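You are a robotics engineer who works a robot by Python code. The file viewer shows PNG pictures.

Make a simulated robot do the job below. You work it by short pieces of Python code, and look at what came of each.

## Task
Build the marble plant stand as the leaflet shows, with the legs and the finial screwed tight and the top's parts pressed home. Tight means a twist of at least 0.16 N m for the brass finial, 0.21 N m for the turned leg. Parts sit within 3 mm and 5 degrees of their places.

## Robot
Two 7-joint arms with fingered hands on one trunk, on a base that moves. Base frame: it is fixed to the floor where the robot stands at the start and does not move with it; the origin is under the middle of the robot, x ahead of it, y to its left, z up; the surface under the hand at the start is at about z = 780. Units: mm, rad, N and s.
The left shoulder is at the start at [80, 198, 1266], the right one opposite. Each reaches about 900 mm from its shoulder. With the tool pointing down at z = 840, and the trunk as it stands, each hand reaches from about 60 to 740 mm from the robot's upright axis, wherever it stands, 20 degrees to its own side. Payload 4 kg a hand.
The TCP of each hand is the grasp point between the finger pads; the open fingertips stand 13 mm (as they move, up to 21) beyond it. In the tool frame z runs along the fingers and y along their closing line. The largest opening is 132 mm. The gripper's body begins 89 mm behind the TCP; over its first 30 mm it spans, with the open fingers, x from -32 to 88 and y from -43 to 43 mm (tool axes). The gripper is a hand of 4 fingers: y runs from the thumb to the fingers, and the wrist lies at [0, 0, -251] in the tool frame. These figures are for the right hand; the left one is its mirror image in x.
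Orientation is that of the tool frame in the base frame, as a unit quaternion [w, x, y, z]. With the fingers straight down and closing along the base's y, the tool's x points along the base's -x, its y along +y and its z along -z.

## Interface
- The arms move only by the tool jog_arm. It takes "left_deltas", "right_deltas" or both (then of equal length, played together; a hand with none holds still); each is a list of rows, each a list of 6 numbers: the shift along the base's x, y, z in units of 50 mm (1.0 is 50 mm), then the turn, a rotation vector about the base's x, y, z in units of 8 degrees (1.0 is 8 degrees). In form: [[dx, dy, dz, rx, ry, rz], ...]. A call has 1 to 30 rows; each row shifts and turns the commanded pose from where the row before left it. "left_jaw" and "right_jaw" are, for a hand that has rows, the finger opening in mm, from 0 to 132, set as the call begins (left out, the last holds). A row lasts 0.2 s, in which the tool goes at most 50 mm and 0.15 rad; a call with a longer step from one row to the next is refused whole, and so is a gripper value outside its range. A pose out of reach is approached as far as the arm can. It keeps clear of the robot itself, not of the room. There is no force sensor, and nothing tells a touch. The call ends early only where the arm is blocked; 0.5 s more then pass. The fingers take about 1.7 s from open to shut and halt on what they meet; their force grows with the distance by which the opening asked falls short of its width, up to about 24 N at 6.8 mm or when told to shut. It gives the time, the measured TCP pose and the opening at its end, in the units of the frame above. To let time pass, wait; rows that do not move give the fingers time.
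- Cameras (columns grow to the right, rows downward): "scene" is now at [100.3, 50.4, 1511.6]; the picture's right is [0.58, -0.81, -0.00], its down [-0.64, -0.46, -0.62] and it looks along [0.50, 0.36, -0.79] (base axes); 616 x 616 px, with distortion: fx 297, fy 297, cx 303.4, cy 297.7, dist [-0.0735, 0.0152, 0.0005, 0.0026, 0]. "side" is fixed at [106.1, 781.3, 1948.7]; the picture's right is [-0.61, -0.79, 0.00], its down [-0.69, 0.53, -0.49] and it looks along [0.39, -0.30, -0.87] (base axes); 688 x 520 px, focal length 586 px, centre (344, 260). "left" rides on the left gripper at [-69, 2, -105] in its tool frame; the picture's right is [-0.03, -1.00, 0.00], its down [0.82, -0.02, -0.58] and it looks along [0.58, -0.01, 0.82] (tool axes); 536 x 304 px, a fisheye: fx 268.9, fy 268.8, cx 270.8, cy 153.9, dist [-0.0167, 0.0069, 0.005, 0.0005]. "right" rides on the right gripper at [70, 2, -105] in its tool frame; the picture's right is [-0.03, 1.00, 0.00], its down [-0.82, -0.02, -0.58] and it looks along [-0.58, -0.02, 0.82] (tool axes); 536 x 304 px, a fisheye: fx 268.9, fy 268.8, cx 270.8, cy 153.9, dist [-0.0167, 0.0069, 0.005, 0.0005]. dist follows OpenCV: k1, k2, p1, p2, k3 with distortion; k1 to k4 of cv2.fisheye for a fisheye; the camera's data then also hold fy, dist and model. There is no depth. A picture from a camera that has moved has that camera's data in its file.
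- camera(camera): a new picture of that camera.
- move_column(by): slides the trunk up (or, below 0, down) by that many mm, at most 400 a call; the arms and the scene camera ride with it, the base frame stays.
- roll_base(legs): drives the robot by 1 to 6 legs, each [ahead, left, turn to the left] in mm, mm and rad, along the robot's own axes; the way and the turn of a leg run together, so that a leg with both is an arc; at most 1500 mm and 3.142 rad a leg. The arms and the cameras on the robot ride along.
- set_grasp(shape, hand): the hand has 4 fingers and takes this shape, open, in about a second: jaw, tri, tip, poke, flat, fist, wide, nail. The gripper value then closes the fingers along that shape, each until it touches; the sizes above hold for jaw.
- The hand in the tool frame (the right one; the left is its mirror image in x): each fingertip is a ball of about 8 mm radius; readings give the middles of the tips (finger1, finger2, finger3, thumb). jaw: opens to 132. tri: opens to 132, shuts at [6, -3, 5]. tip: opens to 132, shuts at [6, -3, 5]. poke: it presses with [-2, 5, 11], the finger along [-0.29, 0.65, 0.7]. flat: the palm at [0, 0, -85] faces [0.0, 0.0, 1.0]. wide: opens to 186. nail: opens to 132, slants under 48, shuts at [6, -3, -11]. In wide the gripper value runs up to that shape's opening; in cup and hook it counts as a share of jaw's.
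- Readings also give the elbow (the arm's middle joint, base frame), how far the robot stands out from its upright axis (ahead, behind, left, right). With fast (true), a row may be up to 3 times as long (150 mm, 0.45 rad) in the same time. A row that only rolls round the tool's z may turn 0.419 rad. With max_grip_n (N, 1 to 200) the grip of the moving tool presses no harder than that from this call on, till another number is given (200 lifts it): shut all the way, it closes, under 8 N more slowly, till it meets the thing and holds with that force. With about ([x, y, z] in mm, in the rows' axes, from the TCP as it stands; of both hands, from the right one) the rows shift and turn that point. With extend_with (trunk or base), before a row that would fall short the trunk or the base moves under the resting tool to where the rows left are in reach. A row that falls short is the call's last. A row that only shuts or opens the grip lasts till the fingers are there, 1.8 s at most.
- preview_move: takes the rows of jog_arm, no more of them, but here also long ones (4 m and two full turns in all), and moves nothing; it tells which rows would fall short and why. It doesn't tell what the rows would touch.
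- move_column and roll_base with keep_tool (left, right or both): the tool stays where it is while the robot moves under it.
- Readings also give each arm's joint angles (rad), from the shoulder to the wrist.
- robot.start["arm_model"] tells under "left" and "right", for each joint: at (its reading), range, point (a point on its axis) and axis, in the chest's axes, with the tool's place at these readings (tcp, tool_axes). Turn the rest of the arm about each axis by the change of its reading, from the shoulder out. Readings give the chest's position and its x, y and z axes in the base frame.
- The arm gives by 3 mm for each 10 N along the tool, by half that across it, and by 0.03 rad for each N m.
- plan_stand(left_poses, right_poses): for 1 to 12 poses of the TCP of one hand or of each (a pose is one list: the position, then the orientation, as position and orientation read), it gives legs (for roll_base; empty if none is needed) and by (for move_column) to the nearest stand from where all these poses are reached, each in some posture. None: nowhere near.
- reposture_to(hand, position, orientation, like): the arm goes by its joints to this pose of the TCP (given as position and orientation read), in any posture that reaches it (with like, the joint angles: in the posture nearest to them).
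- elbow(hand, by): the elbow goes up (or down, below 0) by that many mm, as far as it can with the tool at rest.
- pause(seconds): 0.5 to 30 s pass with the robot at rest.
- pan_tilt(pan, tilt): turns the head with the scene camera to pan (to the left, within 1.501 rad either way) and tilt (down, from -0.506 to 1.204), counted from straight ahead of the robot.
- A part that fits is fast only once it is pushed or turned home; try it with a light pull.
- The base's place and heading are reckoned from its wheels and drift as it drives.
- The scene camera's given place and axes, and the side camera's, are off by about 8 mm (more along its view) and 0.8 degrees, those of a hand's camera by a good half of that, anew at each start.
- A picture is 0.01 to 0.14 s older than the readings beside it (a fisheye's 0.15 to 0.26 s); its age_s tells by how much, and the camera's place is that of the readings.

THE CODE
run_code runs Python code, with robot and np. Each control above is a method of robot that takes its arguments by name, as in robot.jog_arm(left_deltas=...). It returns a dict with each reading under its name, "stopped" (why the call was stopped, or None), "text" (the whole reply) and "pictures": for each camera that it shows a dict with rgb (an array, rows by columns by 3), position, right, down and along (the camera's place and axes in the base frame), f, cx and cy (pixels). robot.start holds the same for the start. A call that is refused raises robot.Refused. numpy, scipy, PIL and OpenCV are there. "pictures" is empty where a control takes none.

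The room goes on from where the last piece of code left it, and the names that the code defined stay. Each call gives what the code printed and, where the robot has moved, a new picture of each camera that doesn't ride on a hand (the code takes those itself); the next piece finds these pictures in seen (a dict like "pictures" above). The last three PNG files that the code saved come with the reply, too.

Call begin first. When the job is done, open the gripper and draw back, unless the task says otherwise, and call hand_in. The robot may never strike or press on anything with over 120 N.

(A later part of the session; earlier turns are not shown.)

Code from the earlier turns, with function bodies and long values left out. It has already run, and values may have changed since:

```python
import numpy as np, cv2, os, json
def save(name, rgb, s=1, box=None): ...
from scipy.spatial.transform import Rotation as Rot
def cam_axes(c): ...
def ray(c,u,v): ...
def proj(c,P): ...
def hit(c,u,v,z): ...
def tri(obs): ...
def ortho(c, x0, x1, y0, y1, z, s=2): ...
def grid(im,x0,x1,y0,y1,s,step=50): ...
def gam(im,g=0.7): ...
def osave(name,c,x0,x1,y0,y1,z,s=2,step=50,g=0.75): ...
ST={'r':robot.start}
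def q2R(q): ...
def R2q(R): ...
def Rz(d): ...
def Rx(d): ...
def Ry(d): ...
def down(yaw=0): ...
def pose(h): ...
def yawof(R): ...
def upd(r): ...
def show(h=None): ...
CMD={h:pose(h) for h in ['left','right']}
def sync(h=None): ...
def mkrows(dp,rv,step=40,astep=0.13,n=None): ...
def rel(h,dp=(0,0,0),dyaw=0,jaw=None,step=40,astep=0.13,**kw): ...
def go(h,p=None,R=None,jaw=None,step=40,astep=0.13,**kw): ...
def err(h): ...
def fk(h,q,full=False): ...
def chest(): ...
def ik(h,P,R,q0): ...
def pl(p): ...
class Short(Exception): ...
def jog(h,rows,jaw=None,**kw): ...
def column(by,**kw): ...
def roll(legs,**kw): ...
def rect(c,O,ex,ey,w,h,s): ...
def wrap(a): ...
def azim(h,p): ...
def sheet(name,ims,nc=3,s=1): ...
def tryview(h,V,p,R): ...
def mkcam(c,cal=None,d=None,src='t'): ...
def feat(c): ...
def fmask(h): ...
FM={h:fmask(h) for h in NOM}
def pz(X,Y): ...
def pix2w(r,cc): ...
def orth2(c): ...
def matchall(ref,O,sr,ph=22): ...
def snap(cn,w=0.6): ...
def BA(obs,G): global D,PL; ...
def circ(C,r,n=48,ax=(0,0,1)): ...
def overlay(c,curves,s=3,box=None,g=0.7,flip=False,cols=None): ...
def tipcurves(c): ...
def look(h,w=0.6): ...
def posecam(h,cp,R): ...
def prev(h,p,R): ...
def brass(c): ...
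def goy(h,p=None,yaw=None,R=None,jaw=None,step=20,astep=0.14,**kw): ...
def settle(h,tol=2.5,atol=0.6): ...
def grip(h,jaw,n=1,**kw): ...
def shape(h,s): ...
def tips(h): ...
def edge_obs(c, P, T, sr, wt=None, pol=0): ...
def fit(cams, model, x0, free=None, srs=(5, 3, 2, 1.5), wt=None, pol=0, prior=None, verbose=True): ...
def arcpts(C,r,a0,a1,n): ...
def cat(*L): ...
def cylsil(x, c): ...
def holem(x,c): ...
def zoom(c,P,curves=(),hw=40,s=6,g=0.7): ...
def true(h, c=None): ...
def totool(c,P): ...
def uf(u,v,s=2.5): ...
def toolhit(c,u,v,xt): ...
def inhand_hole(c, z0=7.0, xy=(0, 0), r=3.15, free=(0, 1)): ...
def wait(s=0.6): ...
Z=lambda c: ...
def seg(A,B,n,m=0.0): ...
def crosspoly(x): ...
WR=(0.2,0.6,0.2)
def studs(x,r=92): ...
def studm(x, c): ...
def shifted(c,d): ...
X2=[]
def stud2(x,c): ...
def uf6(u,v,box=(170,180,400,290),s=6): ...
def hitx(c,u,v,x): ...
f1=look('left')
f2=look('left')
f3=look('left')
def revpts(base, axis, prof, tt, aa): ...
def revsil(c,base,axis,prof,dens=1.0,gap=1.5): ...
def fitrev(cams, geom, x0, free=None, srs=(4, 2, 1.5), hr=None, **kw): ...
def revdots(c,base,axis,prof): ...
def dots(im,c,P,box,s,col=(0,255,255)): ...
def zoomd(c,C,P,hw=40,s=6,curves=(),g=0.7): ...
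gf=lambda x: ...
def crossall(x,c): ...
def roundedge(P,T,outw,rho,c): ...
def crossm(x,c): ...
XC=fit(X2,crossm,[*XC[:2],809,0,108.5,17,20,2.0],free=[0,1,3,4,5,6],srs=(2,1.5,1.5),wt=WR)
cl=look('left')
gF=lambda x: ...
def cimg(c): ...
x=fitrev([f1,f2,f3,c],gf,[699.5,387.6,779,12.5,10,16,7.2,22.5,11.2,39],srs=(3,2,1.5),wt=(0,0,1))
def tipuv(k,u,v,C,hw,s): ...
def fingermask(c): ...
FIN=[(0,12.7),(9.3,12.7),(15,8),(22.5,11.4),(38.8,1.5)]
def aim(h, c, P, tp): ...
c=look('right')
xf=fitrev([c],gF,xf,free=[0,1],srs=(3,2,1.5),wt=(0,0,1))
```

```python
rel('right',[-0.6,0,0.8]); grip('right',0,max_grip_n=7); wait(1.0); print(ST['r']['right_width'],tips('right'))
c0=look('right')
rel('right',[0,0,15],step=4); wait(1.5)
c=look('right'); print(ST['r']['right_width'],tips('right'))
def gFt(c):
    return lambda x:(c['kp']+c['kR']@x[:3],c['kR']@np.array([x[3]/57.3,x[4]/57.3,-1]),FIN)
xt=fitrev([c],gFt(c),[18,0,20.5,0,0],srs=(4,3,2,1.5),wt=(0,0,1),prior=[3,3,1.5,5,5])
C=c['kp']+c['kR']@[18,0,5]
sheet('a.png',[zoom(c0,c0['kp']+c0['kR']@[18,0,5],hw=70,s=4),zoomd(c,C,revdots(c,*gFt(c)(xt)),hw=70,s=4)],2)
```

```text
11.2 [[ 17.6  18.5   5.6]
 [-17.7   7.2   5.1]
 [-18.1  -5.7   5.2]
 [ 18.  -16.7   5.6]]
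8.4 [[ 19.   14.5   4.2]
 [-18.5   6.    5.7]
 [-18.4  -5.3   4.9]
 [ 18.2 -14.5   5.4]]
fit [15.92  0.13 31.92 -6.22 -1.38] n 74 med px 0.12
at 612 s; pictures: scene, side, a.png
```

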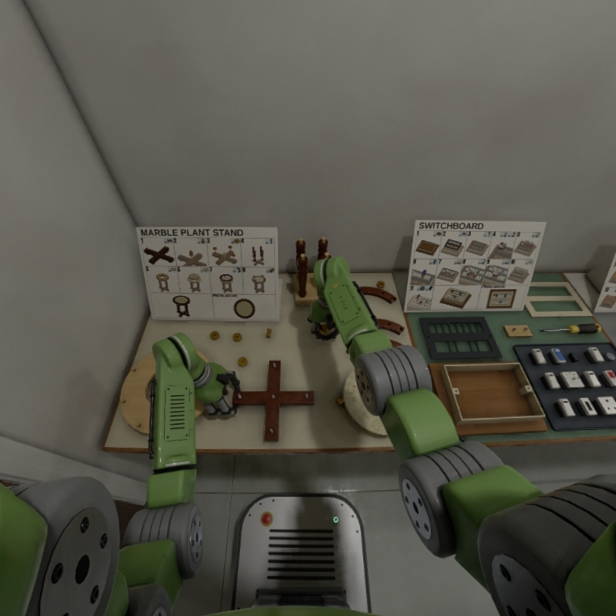

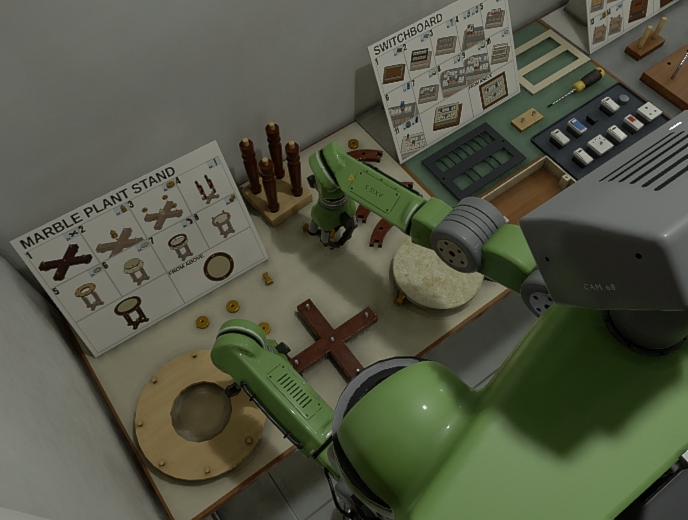

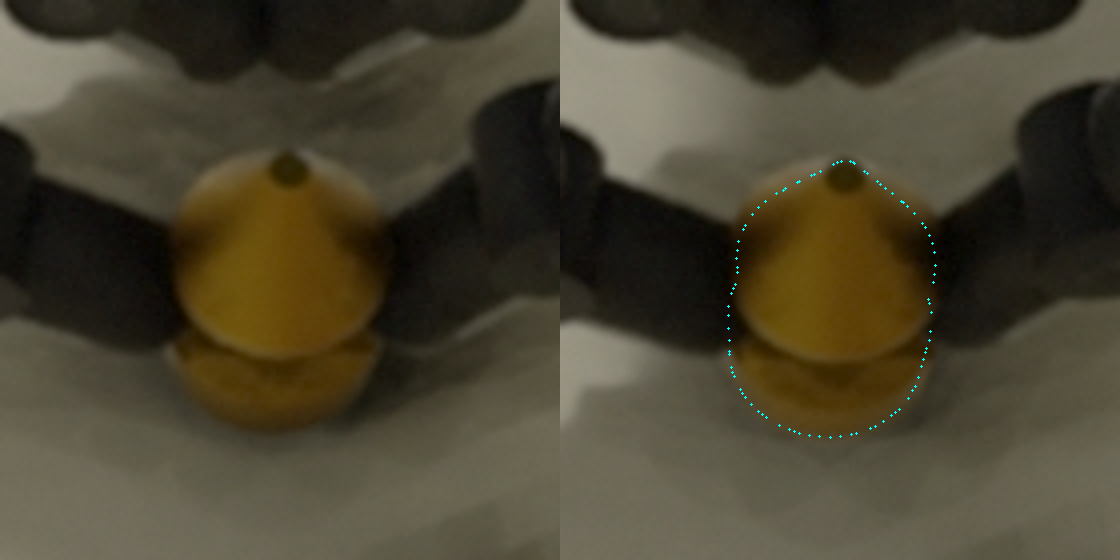

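```python
cF=c
rel('right',[0,0,55],step=10); goy('right',[462,500,872],180,step=15); goy('right',[461.6,537,872],180,step=8)
c=look('right'); cl=look('left',0)
S0_=XC[:3]+[0,0,10]
def vline(P,a,b): return np.array([np.array(P)+[0,0,a],np.array(P)+[0,0,b]])
im1=overlay(c,[np.vstack([crosspoly(XC),crosspoly(XC)[:1]]),circ(S0_,3)],2.5,flip=True); save('a.png',im1)
goy('right',[461.6,537,844],180,step=5)
c=look('right'); cl=look('left',0); show()
save('b.png',overlay(cl,[vline(S0_,-10,60)],8,(205,230,325,304),flip=True))
```

```text
left [481.9 654.5 802.4] yaw 90.0 z [-0.003, -0.258, -0.966] w 25.5 jaw q [0.18, -0.44, 0.74, 1.43, 2.62, 2.21, -0.89]
right [460.4 539.  845.7] yaw 179.9 z [0.0, 0.002, -1.0] w 8.6 jaw q [-0.74, -0.35, 1.26, 0.77, 2.45, 2.06, -1.55]
base [79.6, 469.8, -0.021] chest [79.9, 473.2, 1332.8] t 622.1 out [475.0, 275.0, 316.0, 320.0]
at 622 s; pictures: scene, side, a.png, b.png
```

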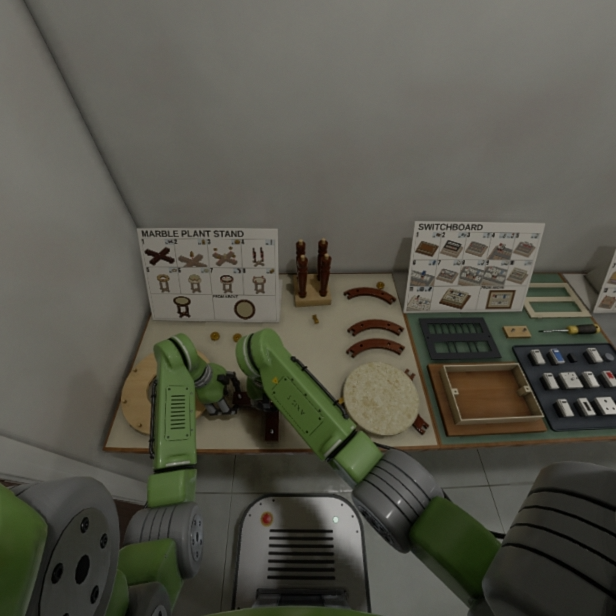

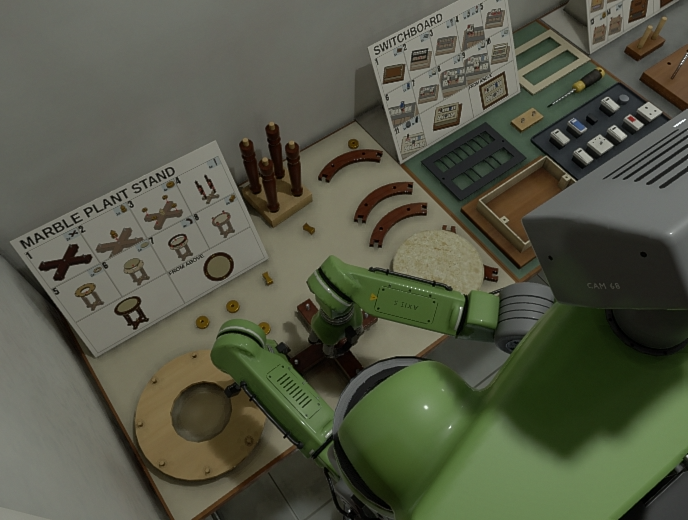

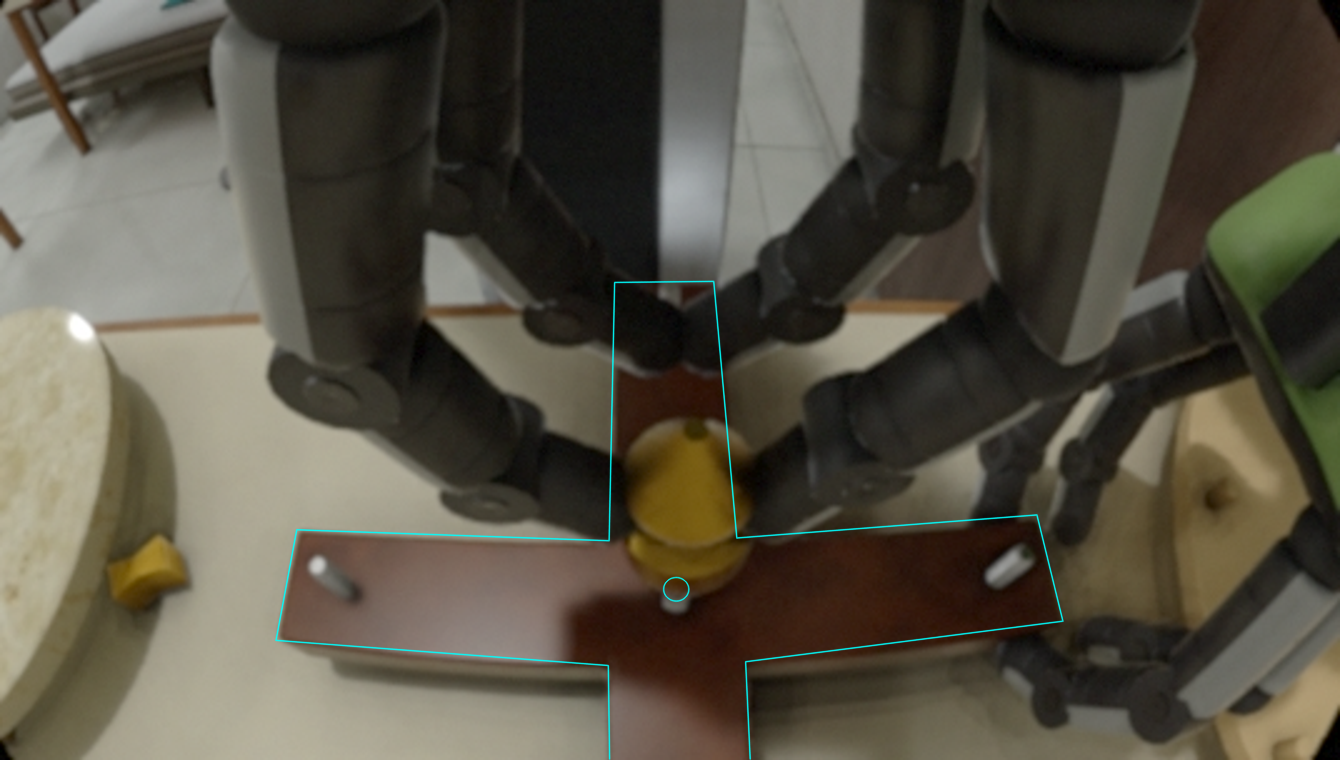

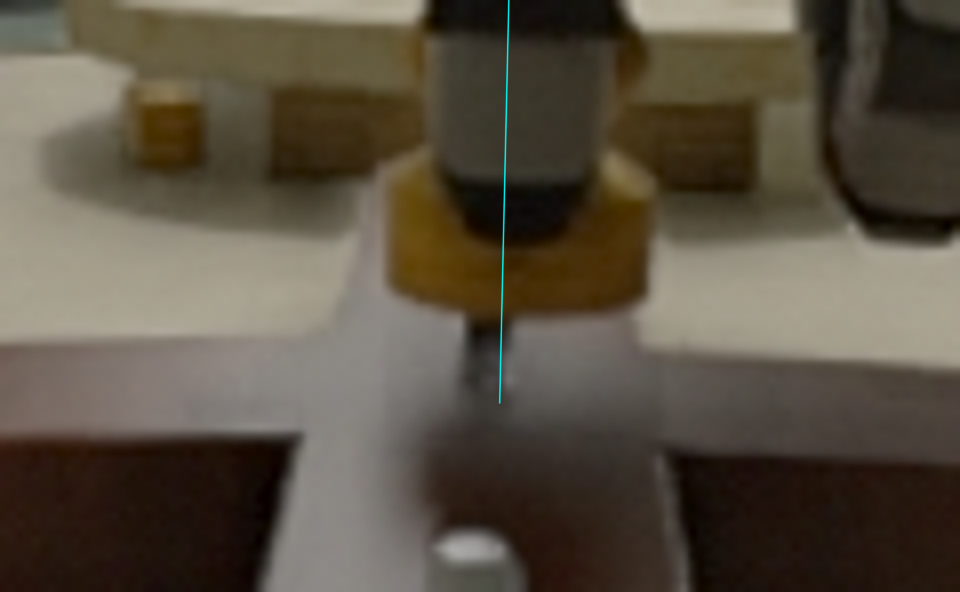

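```python
def vrect(c,P,hw,z0,z1,s=10):
    # picture rectified on the upright plane through P that faces the camera; returns image and its 'right' axis
    v=np.array(P,float)-c['position']; e=np.array([v[1],-v[0],0]); e/=np.linalg.norm(e)
    return rect(c,np.array([P[0],P[1],z1])-hw*e,e,[0,0,-1],2*hw,z1-z0,s),e
def flanks(c,P,r,z0,z1,sr=4,wt=None,rtol=0.7):
    # sideways offset (mm, along e) of an upright cylinder of radius r from P
    s=10; hw=r+sr+3; im,e=vrect(c,P,hw,z0,z1,s); pr=im.astype(float).mean(0); pr=cv2.GaussianBlur(pr[None],(0,0),2)[0]
    g=np.gradient(pr,axis=0); g=np.linalg.norm(g,axis=1) if wt is None else np.abs(g@np.array(wt)); xs=(np.arange(len(g))+.5)/s-hw
    best=max(((np.sqrt(np.interp(o-rr,xs,g)*np.interp(o+rr,xs,g)),o,rr) for o in np.arange(-sr,sr,0.05) for rr in np.arange(r-rtol,r+rtol+.01,0.05)))
    return best[1],best[2],e
def showv(c,P,hw,z0,z1,s=10,marks=()):
    im,e=vrect(c,P,hw,z0,z1,s); im=gam(im,0.6).copy()
    for o,r,a,b in marks:
        for q in (o-r,o+r): cv2.line(im,(int((q+hw)*s),int((z1-a)*s)),(int((q+hw)*s),int((z1-b)*s)),(0,255,255),1)
    return im
def fin_offsets():
    c=look('right'); cl=look('left',0); zb=c['kp'][2]-20.5
    os_,rs,e=flanks(cl,XC[:3],3,810,815); of,rf,_=flanks(cl,XC[:3],12.7,zb+1,zb+6,wt=(1,0,-1))
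    ex=(of-os_)*e
    xr=fit([c],crossm,XC,free=[0,1,3],srs=(4,2,1.5),wt=WR,verbose=False)
    Pb=c['kp']+c['kR']@[18.6,0,20.5]; oy,ry,e2=flanks(c,Pb,12.5,zb-4,zb+1,wt=(0.5,0.5,-1),rtol=1.5); ot,rt,_=flanks(c,Pb,1.6,zb+38,zb+40,wt=(1,1,0))
    print('left: stud',os_,rs,'fin',of,rf,'=> dx %.2f'%ex[0],'| right: cross',xr[[0,1,3]],'base',Pb+oy*e2,ry,'tip',Pb+ot*e2)
    sheet('a.png',[showv(cl,XC[:3],25,800,860,marks=[(os_,rs,810,815),(of,rf,zb+1,zb+6)]),showv(c,Pb,25,zb-15,zb+45,marks=[(oy,ry,zb-4,zb+1),(ot,rt,zb+38,zb+40)])] if 0 else [cv2.resize(k,(500,600)) for k in (showv(cl,XC[:3],25,800,860,marks=[(os_,rs,810,815),(of,rf,zb+1,zb+6)]),showv(c,Pb,25,zb-30,zb+55,marks=[(oy,ry,zb-4,zb+1),(ot,rt,zb+38,zb+40)]))],2)
    return ex[0],(Pb+ot*e2)[1]-xr[1]
print(fin_offsets())
```

```text
left: stud -1.8500000000000076 2.3 fin 1.5499999999999803 12.70000000000001 => dx -3.40 | right: cross [480.41 536.94  -0.49] base [478.85 539.7  825.18] 11.400000000000006 tip [479.11 541.68 825.18]
(np.float64(-3.399858833378505), np.float64(4.746041304419236))
at 623 s; pictures: scene, side, a.png
```

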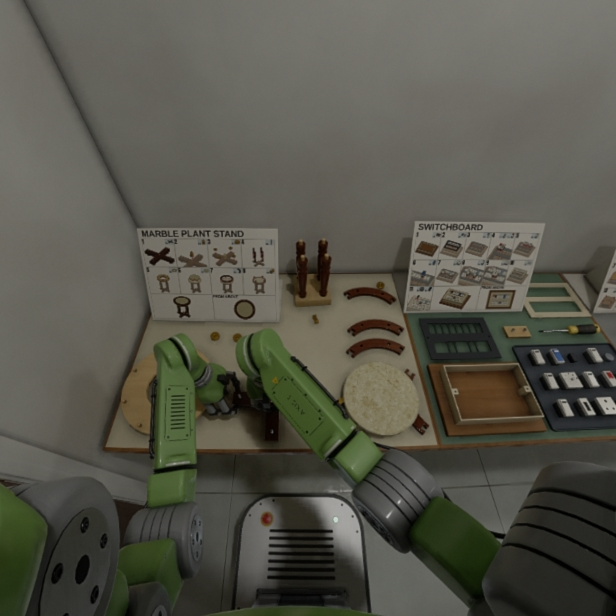

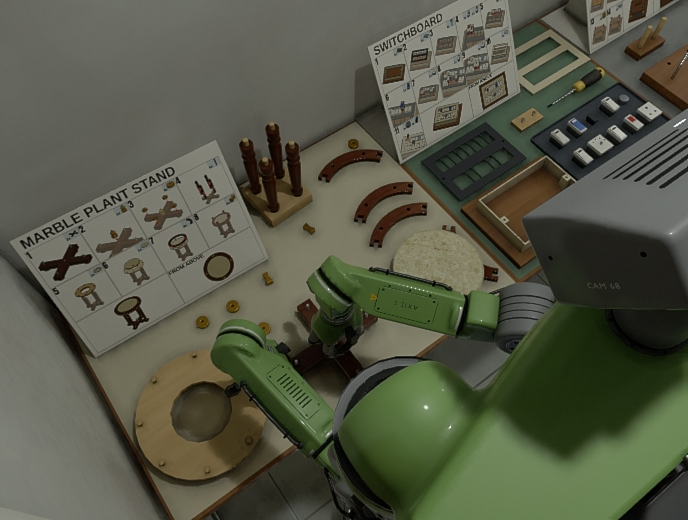

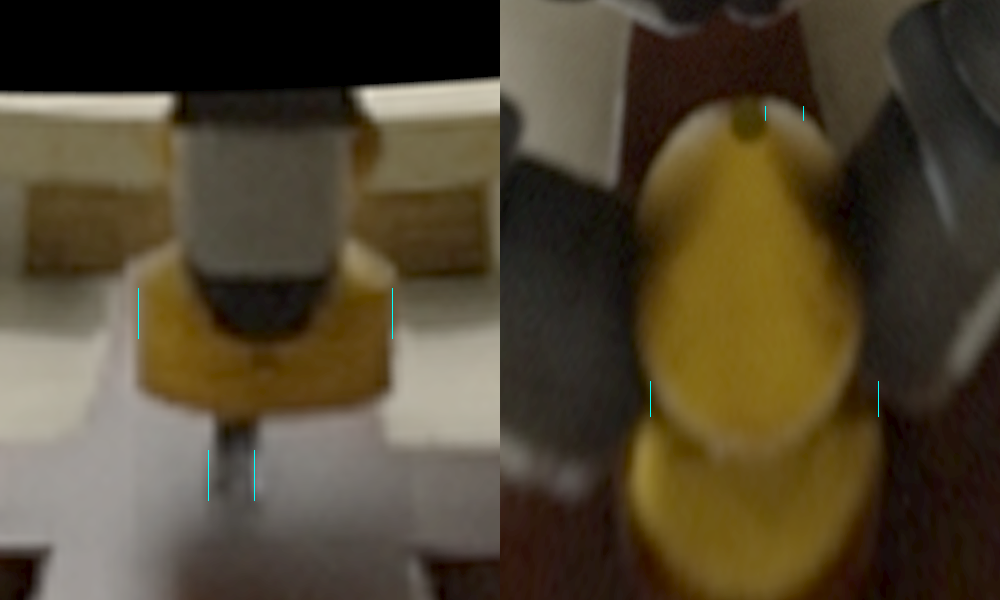

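```python
def fin_offsets():
    c=look('right'); cl=look('left',0); zb=c['kp'][2]-20.5
    os_,rs,e=flanks(cl,XC[:3],2.6,813,816.5,sr=3); of,rf,_=flanks(cl,XC[:3],12.7,zb-3,zb+2,wt=(1,0,-1))
    ex=(of-os_)*e
    xr=fit([c],crossm,XC,free=[0,1,3],srs=(4,2,1.5),wt=WR,verbose=False)
    Pb=c['kp']+c['kR']@[18.6,0,20.5]; oy,ry,e2=flanks(c,Pb,12.6,zb-14,zb-9,wt=(0.3,1,-1),rtol=1.0)
    print('left: stud',os_,rs,'fin',of,rf,'=> dx %.2f'%ex[0],'| right: cross',xr[[0,1,3]],'base',Pb+oy*e2,ry,'oy',oy,'zb',zb)
    sheet('a.png',[cv2.resize(k,(500,600)) for k in (showv(cl,XC[:3],25,800,860,marks=[(os_,rs,813,816.5),(of,rf,zb-3,zb+2)]),showv(c,Pb,25,zb-30,zb+55,marks=[(oy,ry,zb-14,zb-9)]))],2)
    return ex[0],(Pb+oy*e2)[1]-xr[1]
rel('right',[3.1,-1.9,0],step=2); print(fin_offsets())
```

```text
left: stud -1.6500000000000048 2.1000000000000005 fin -2.250000000000006 12.100000000000001 => dx 0.60 | right: cross [480.58 536.71  -0.47] base [482.47 536.14 825.49] 11.750000000000002 oy 0.09999999999998543 zb 825.4393030420999
(np.float64(0.5999750882432692), np.float64(-0.5728182915631805))
at 624 s; pictures: scene, side, a.png
```

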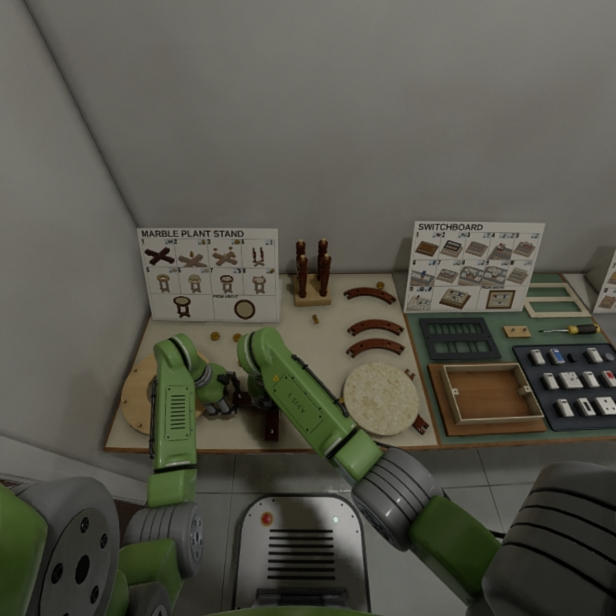

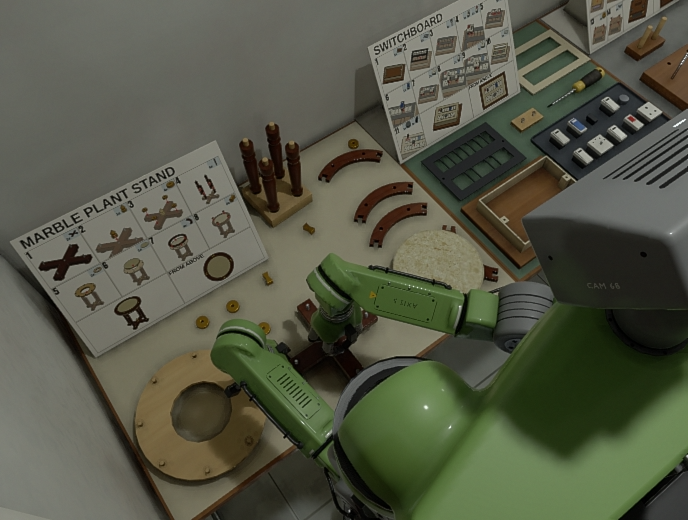

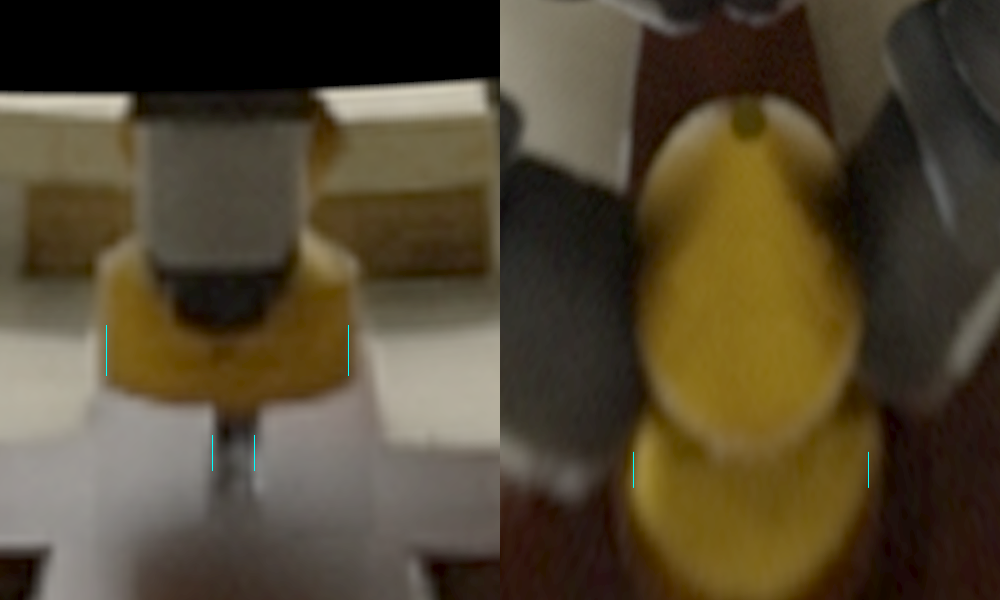

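```python
def probe(h,n,dz=2.0,thr=2.0,base=None,verbose=True):
    # go down in steps until the hand lags the command by thr
    c=look(h); e0=c['kp'][2]-CMD[h][0][2] if base is None else base
    for i in range(n):
        rel(h,[0,0,-dz]); c=look(h,0.5); e=c['kp']-CMD[h][0]
        if verbose: print(np.round(c['kp'],1),'lag %.1f'%(e[2]-e0),'exy',e[:2],'tips z',tips(h)[:,2])
        if e[2]-e0>thr: break
    return c,e0
rel('right',[-0.6,0.2,0])
c,e0=probe('right',7)
cl=look('left',0); sheet('a.png',[cv2.resize(k,(500,600)) for k in (showv(cl,XC[:3],25,800,860),zoom(c,c['kp']+c['kR']@[18,0,5],hw=70,s=4))],2)
```

```text
[462.3 536.4 843.9] lag -0.1 exy [-1.79  1.05] tips z [4.2 5.7 4.9 5.4]
[463.1 536.5 842. ] lag -0.0 exy [-0.99  1.19] tips z [4.2 5.7 4.9 3.9]
[461.9 536.2 838.6] lag -1.4 exy [-2.2   0.86] tips z [4.2 5.7 4.9 5.2]
[462.6 536.2 837.9] lag -0.2 exy [-1.46  0.9 ] tips z [4.2 5.7 4.9 5.3]
[463.1 536.3 837.4] lag 1.3 exy [-0.96  1.03] tips z [3.7 5.7 4.9 4.8]
[463.  537.2 836.5] lag 2.5 exy [-1.07  1.94] tips z [3.5 5.7 4.9 4.8]
at 631 s; pictures: scene, side, a.png
```

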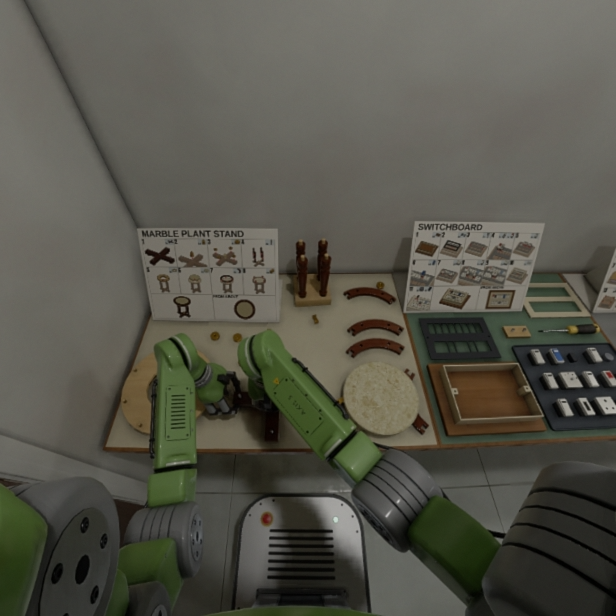

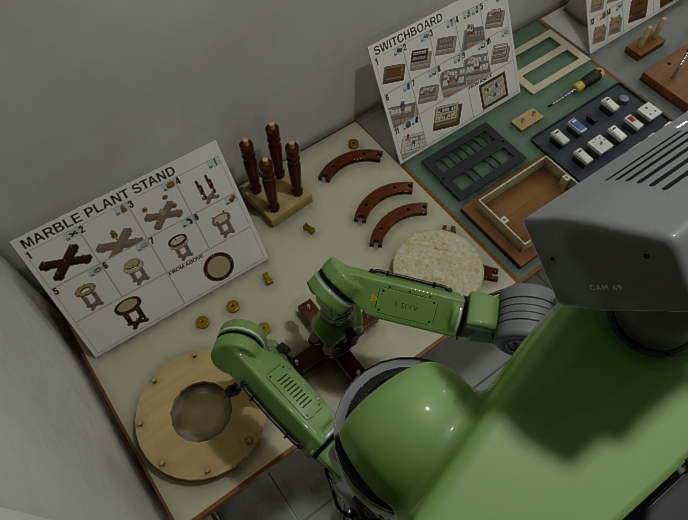

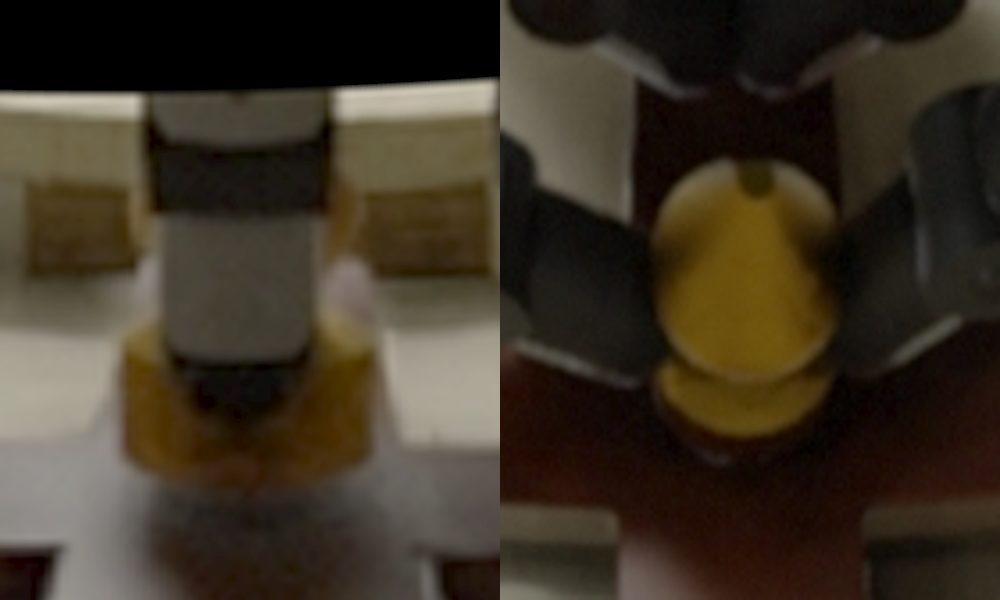

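```python
def turn(h,tp,dyaw,dz=0,astep=0.1,jaw=None,**kw):
    p0,R0=CMD[h]; tp=np.array([tp[0],tp[1],0.]); A=p0+R0@tp
    n=max(1,int(np.ceil(abs(np.radians(dyaw))/astep))); rows=[]; pp=p0
    for i in range(1,n+1):
        p=A+[0,0,dz*i/n]-Rz(dyaw*i/n)@R0@tp
        rows.append([*map(float,(p-pp)/50),0.,0.,float(dyaw/n/8)]); pp=p
    return jog(h,rows,jaw,**kw)
def state(h,tp):
    c=look(h); p,R=CMD[h]; tp=np.array([tp[0],tp[1],0.])
    e=(c['kp']+c['kR']@tp)-(p+R@tp); rv=np.degrees(Rot.from_matrix(c['kR']@R.T).as_rotvec())
    print('yaw %.0f q7 %.2f z %.1f'%(yawof(R),c['q'][6],c['kp'][2]),'e',e,'rot',rv,'w',ST['r'][h+'_width'],'tips',np.round(tips(h)[[0,3]],1).tolist())
    return c
TPF=(18.2,0)
ims=[]
def rec():
    c=state('right',TPF); cl=look('left',0); ims.append(cv2.resize(showv(cl,XC[:3],25,800,850),(330,330))); ims.append(cv2.resize(zoom(c,c['kp']+c['kR']@[18,0,5],hw=70,s=4),(330,330)))
rec()
for i in range(2):
    turn('right',TPF,-45,-0.2,max_grip_n=10); rec()
sheet('a.png',ims[0::2]+ims[1::2],3)
```

```text
yaw -180 q7 -1.54 z 836.5 e [-1.07  1.88  4.62] rot [ 0.36 -0.4  -0.18] w 10.4 tips [[18.2, 15.1, 3.5], [19.2, -14.2, 4.8]]
yaw 135 q7 -0.77 z 837.1 e [-2.11  0.85  5.46] rot [-0.23 -0.34  0.06] w 9.0 tips [[18.2, 15.1, 3.5], [19.3, -14.5, 4.5]]
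yaw 90 q7 -0.02 z 837.3 e [-1.47  0.75  5.72] rot [-0.21 -0.04  0.01] w 8.4 tips [[17.6, 15.5, 4.4], [17.8, -13.2, 4.0]]
at 637 s; pictures: scene, side, a.png
```

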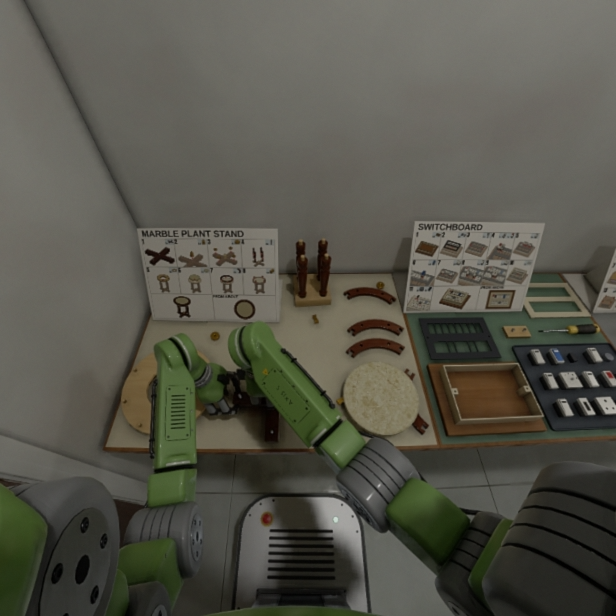

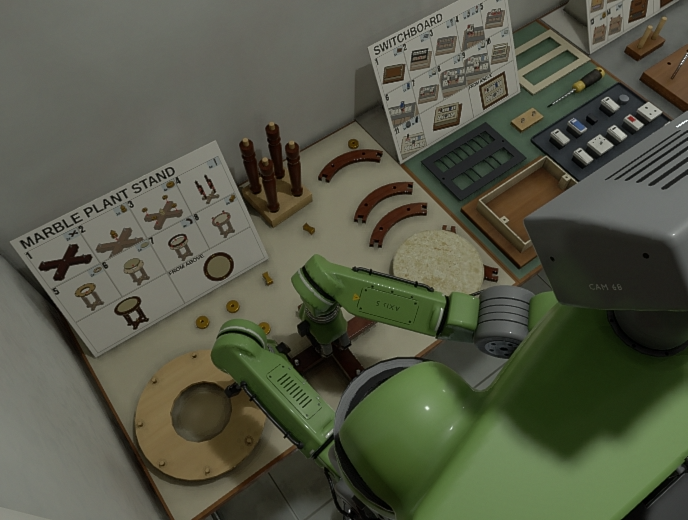

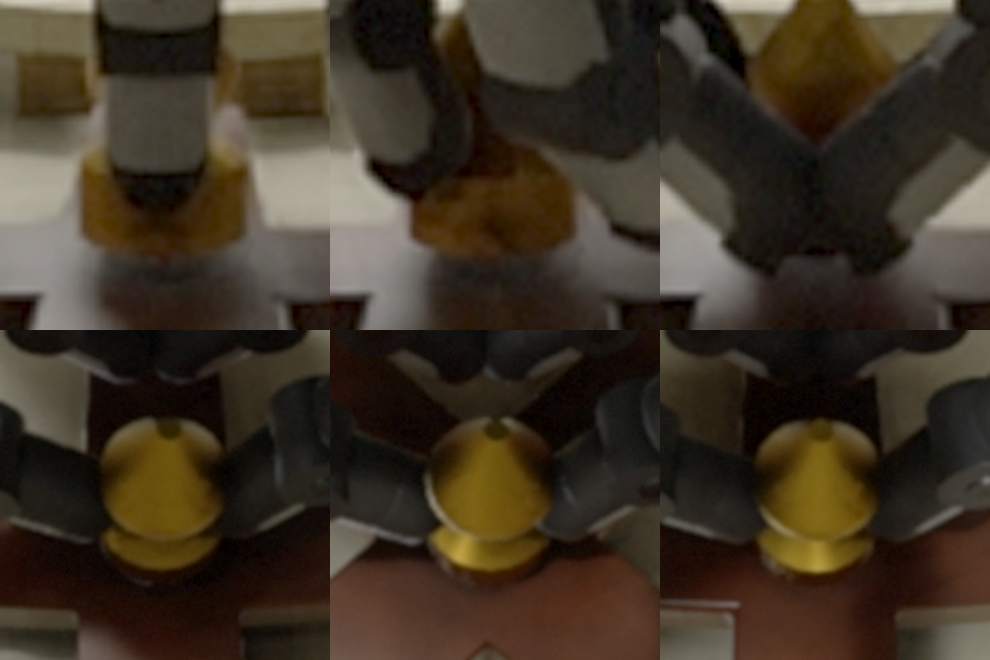

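```python
ims=[]
for d in (-90,-45,-25):
    turn('right',TPF,d,0); rec()
sheet('a.png',ims[0::2]+ims[1::2],3)
```

```text
yaw 0 q7 1.44 z 836.3 e [-3.06  1.48  4.77] rot [-0.04  0.22  0.25] w 9.8 tips [[18.1, 15.1, 4.3], [17.5, -14.9, 3.3]]
yaw -45 q7 2.16 z 836.3 e [-2.26  1.35  4.93] rot [0.49 0.49 0.09] w 9.3 tips [[18.1, 15.1, 4.3], [18.4, -15.3, 4.4]]
yaw -70 q7 2.58 z 836.1 e [-2.05  2.44  4.59] rot [0.3  0.05 0.13] w 9.6 tips [[18.8, 14.9, 4.5], [18.4, -15.3, 4.4]]
at 645 s; pictures: scene, side, a.png
```

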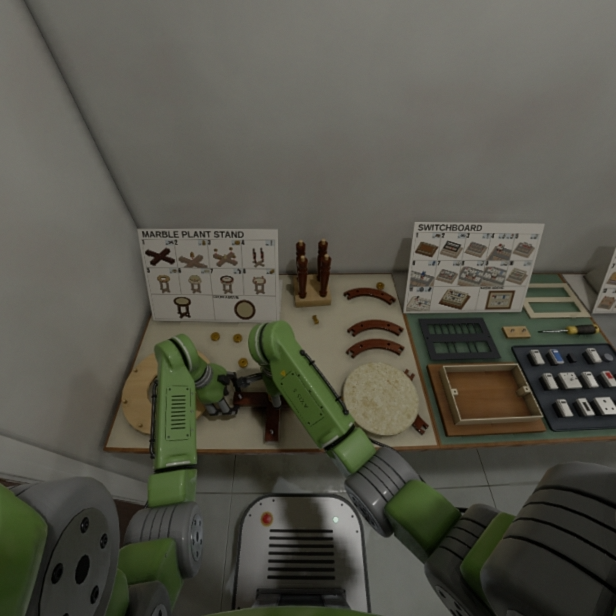

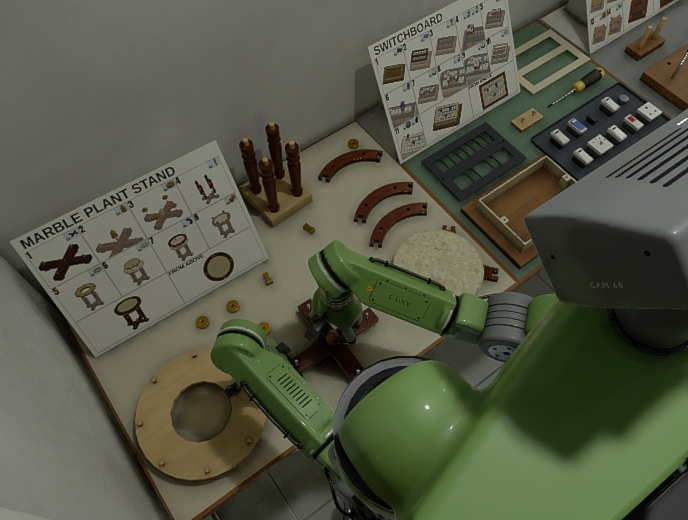

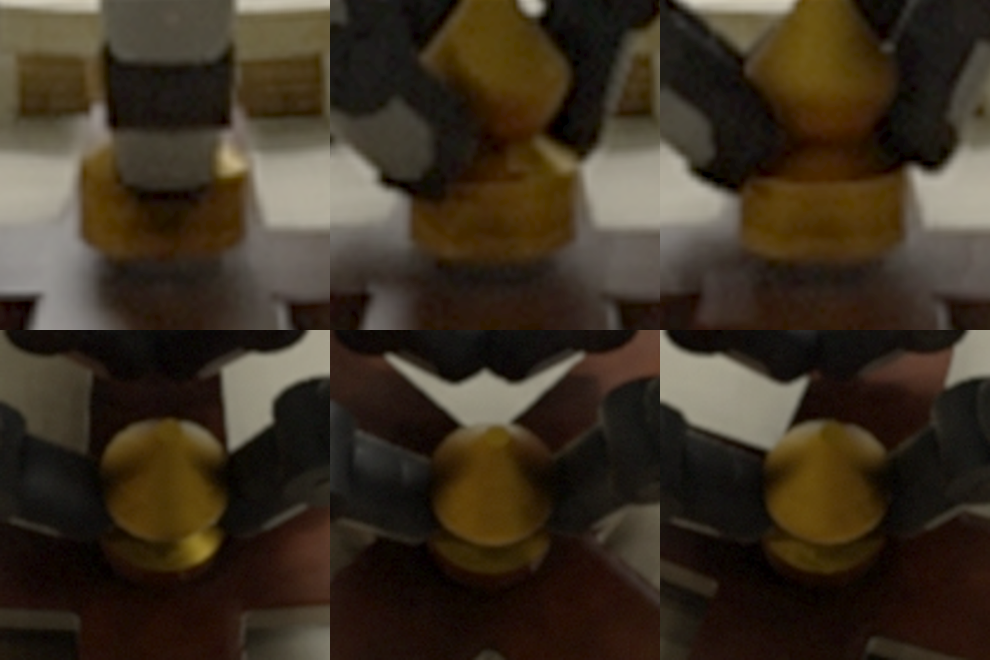

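```python
CL0=look('left',0)
def lview():
    k=look('left',0); o=dict(CL0); o['rgb']=k['rgb']; o.pop('_g',None); return o
def fin_height(k):
    im,e=vrect(k,XC[:3],25,800,850,10); pr=(im[:,170:310,0].astype(float)-im[:,170:310,2]).mean(1); g=np.gradient(cv2.GaussianBlur(pr[:,None],(0,0),4)[:,0])
    return 850-(340+np.argmin(g[340:480]))/10
def rewind(h,tp,jaw,q7=2.85,astep=0.14):
    grip(h,jaw); sg=1 if h=='right' else -1
    d=np.degrees(sg*ST['r'][h+'_joint angles'][6]+q7); turn(h,tp,d,astep=astep); return d
ims=[]
rel('right',[0,0,3.0]); print('h',fin_height(lview()))
for s in range(2):
    d=rewind('right',TPF,36,2.75); c=state('right',TPF); k=lview(); print('h',fin_height(k)); ims.append(showv(k,XC[:3],25,800,850,6))
    grip('right',0,max_grip_n=10); wait(0.6)
    for j in range(3):
        turn('right',TPF,-105,-0.45,astep=0.12); state('right',TPF)
    k=lview(); print('h',fin_height(k)); ims.append(showv(k,XC[:3],25,800,850,6))
sheet('a.png',ims,4)
```

```text
h 810.7
yaw -124 q7 -2.53 z 834.9 e [-1.4   0.99  0.31] rot [ 0.16  0.39 -0.32] w 35.2 tips [[17.6, 25.8, 4.9], [17.5, -25.6, 6.0]]
h 810.8
yaw 131 q7 -0.69 z 837.1 e [-2.44  1.32  3.09] rot [-0.2  -0.25 -0.29] w 10.7 tips [[18.4, 13.8, 3.5], [18.1, -16.6, 3.7]]
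yaw 26 q7 1.04 z 835.5 e [-3.02  2.84  1.94] rot [-0.17  0.27 -0.25] w 11.9 tips [[18.4, 13.8, 3.5], [19.3, -15.7, 4.4]]
yaw -79 q7 2.76 z 837.3 e [-1.46  2.36  4.11] rot [ 0.01  0.37 -0.22] w 11.0 tips [[18.4, 13.8, 3.5], [19.3, -15.7, 4.4]]
h 809.9
yaw -124 q7 -2.56 z 836.2 e [-0.91  1.15  2.96] rot [0.01 0.19 0.22] w 35.6 tips [[18.3, 26.1, 5.8], [18.1, -25.4, 4.5]]
h 810.0
yaw 131 q7 -0.72 z 836.0 e [-1.91  1.72  3.31] rot [-0.26 -0.33 -0.02] w 9.9 tips [[17.8, 13.3, 4.4], [17.6, -15.4, 4.2]]
yaw 26 q7 1.02 z 836.9 e [-1.11  1.95  4.54] rot [ 0.05 -0.04 -0.23] w 9.2 tips [[17.8, 13.0, 4.9], [18.7, -16.5, 5.1]]
yaw -79 q7 2.74 z 836.1 e [-1.15  2.5   4.19] rot [-0.05  0.12  0.33] w 9.2 tips [[17.8, 13.0, 4.9], [18.7, -16.5, 5.1]]
h 809.0
at 697 s; pictures: scene, side, a.png
```

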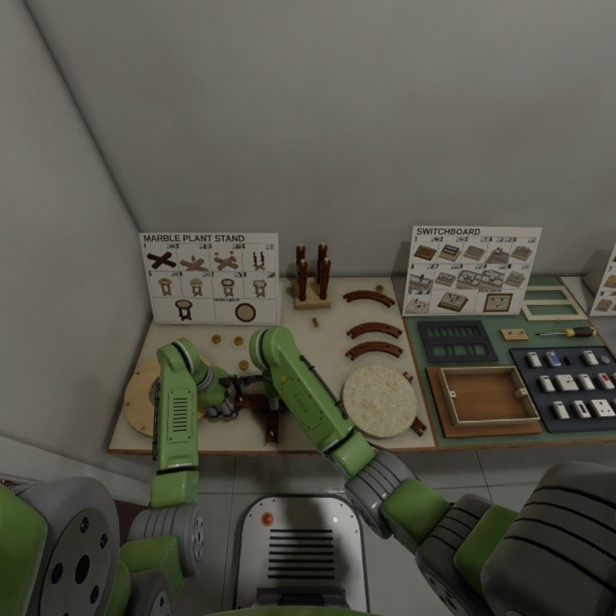

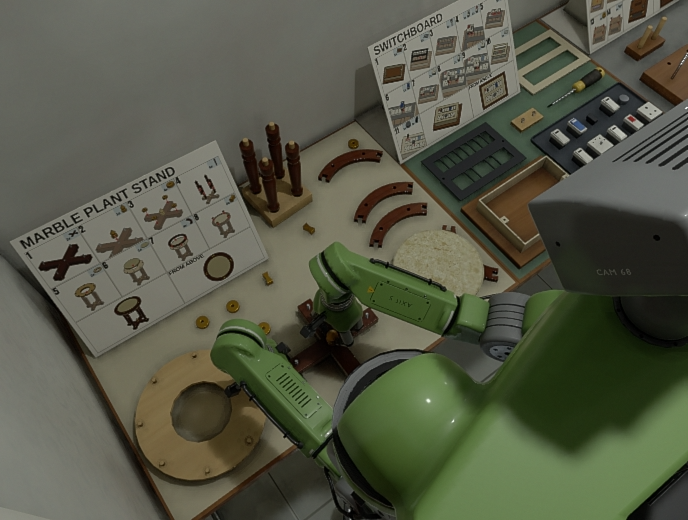

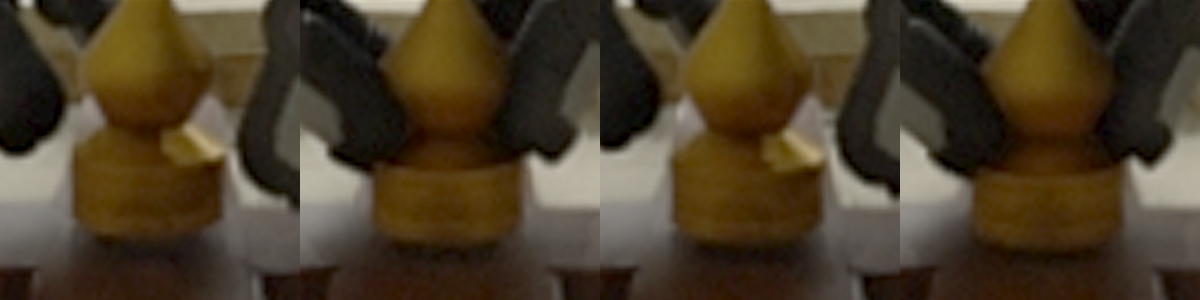

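```python
ims=[]
for s in range(4):
    d=rewind('right',TPF,36,2.75); k=lview(); h0=fin_height(k)
    grip('right',0,max_grip_n=10); wait(0.6)
    for j in range(3):
        turn('right',TPF,-105,-0.3,astep=0.12); state('right',TPF)
    k=lview(); h1=fin_height(k); print('h',h0,h1,'chest z',ST['r']['chest position'][2],'left',err('left')); ims.append(showv(k,XC[:3],25,800,850,6))
    if h0-h1<0.4: break
sheet('a.png',ims,4)
```

```text
yaw 131 q7 -0.75 z 836.6 e [-0.82  0.41  5.02] rot [ 0.16 -0.24  0.44] w 8.5 tips [[17.9, 12.4, 5.7], [18.3, -15.1, 5.0]]
yaw 26 q7 1.00 z 835.1 e [-0.03  1.83  3.87] rot [-0.23  0.3   0.47] w 8.5 tips [[17.7, 14.0, 4.2], [18.8, -13.5, 5.0]]
yaw -79 q7 2.74 z 836.2 e [-1.28  3.42  5.22] rot [0.01 0.21 0.21] w 8.3 tips [[18.0, 13.0, 5.5], [18.9, -15.0, 4.4]]
h 809.0 809.0 chest z 1349.5 left [-0.8   1.02  0.83  0.05 -0.16  0.02]
at 723 s; pictures: scene, side, a.png
```

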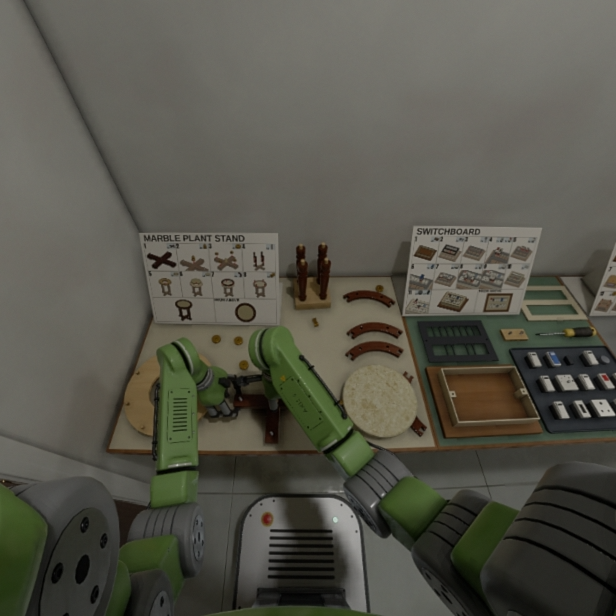

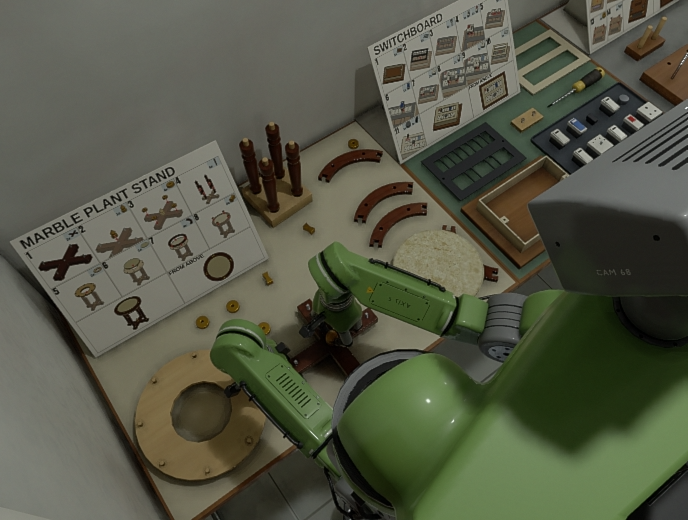

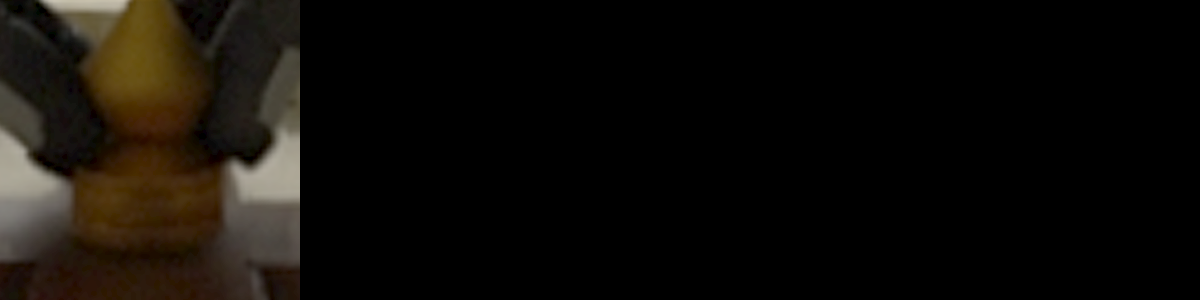

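```python
PF=CMD['right'][0]+CMD['right'][1]@[18.2,0,0]; print(PF)
grip('right',40); rel('right',[0,0,60],step=8); k=look('left')
goy('right',[440,440,890],50,jaw=100,step=12); goy('right',[440,470,860],R=Rz(55)@Ry(-18)@down(0),step=8); c=look('right'); show('right')
sheet('a.png',[showv(k,XC[:3],30,795,860,10),showv(c,XC[:3],30,795,860,10)],2)
save('b.png',overlay(k,[],2.5,flip=True))
```

```text
[482.3 535.3 831. ]
right [438.7 471.5 863.9] yaw 54.8 z [0.174, 0.248, -0.953] w 99.0 jaw q [-0.54, -0.61, 0.83, 1.67, 2.62, 1.98, 0.5]
at 733 s; pictures: scene, side, a.png, b.png
```

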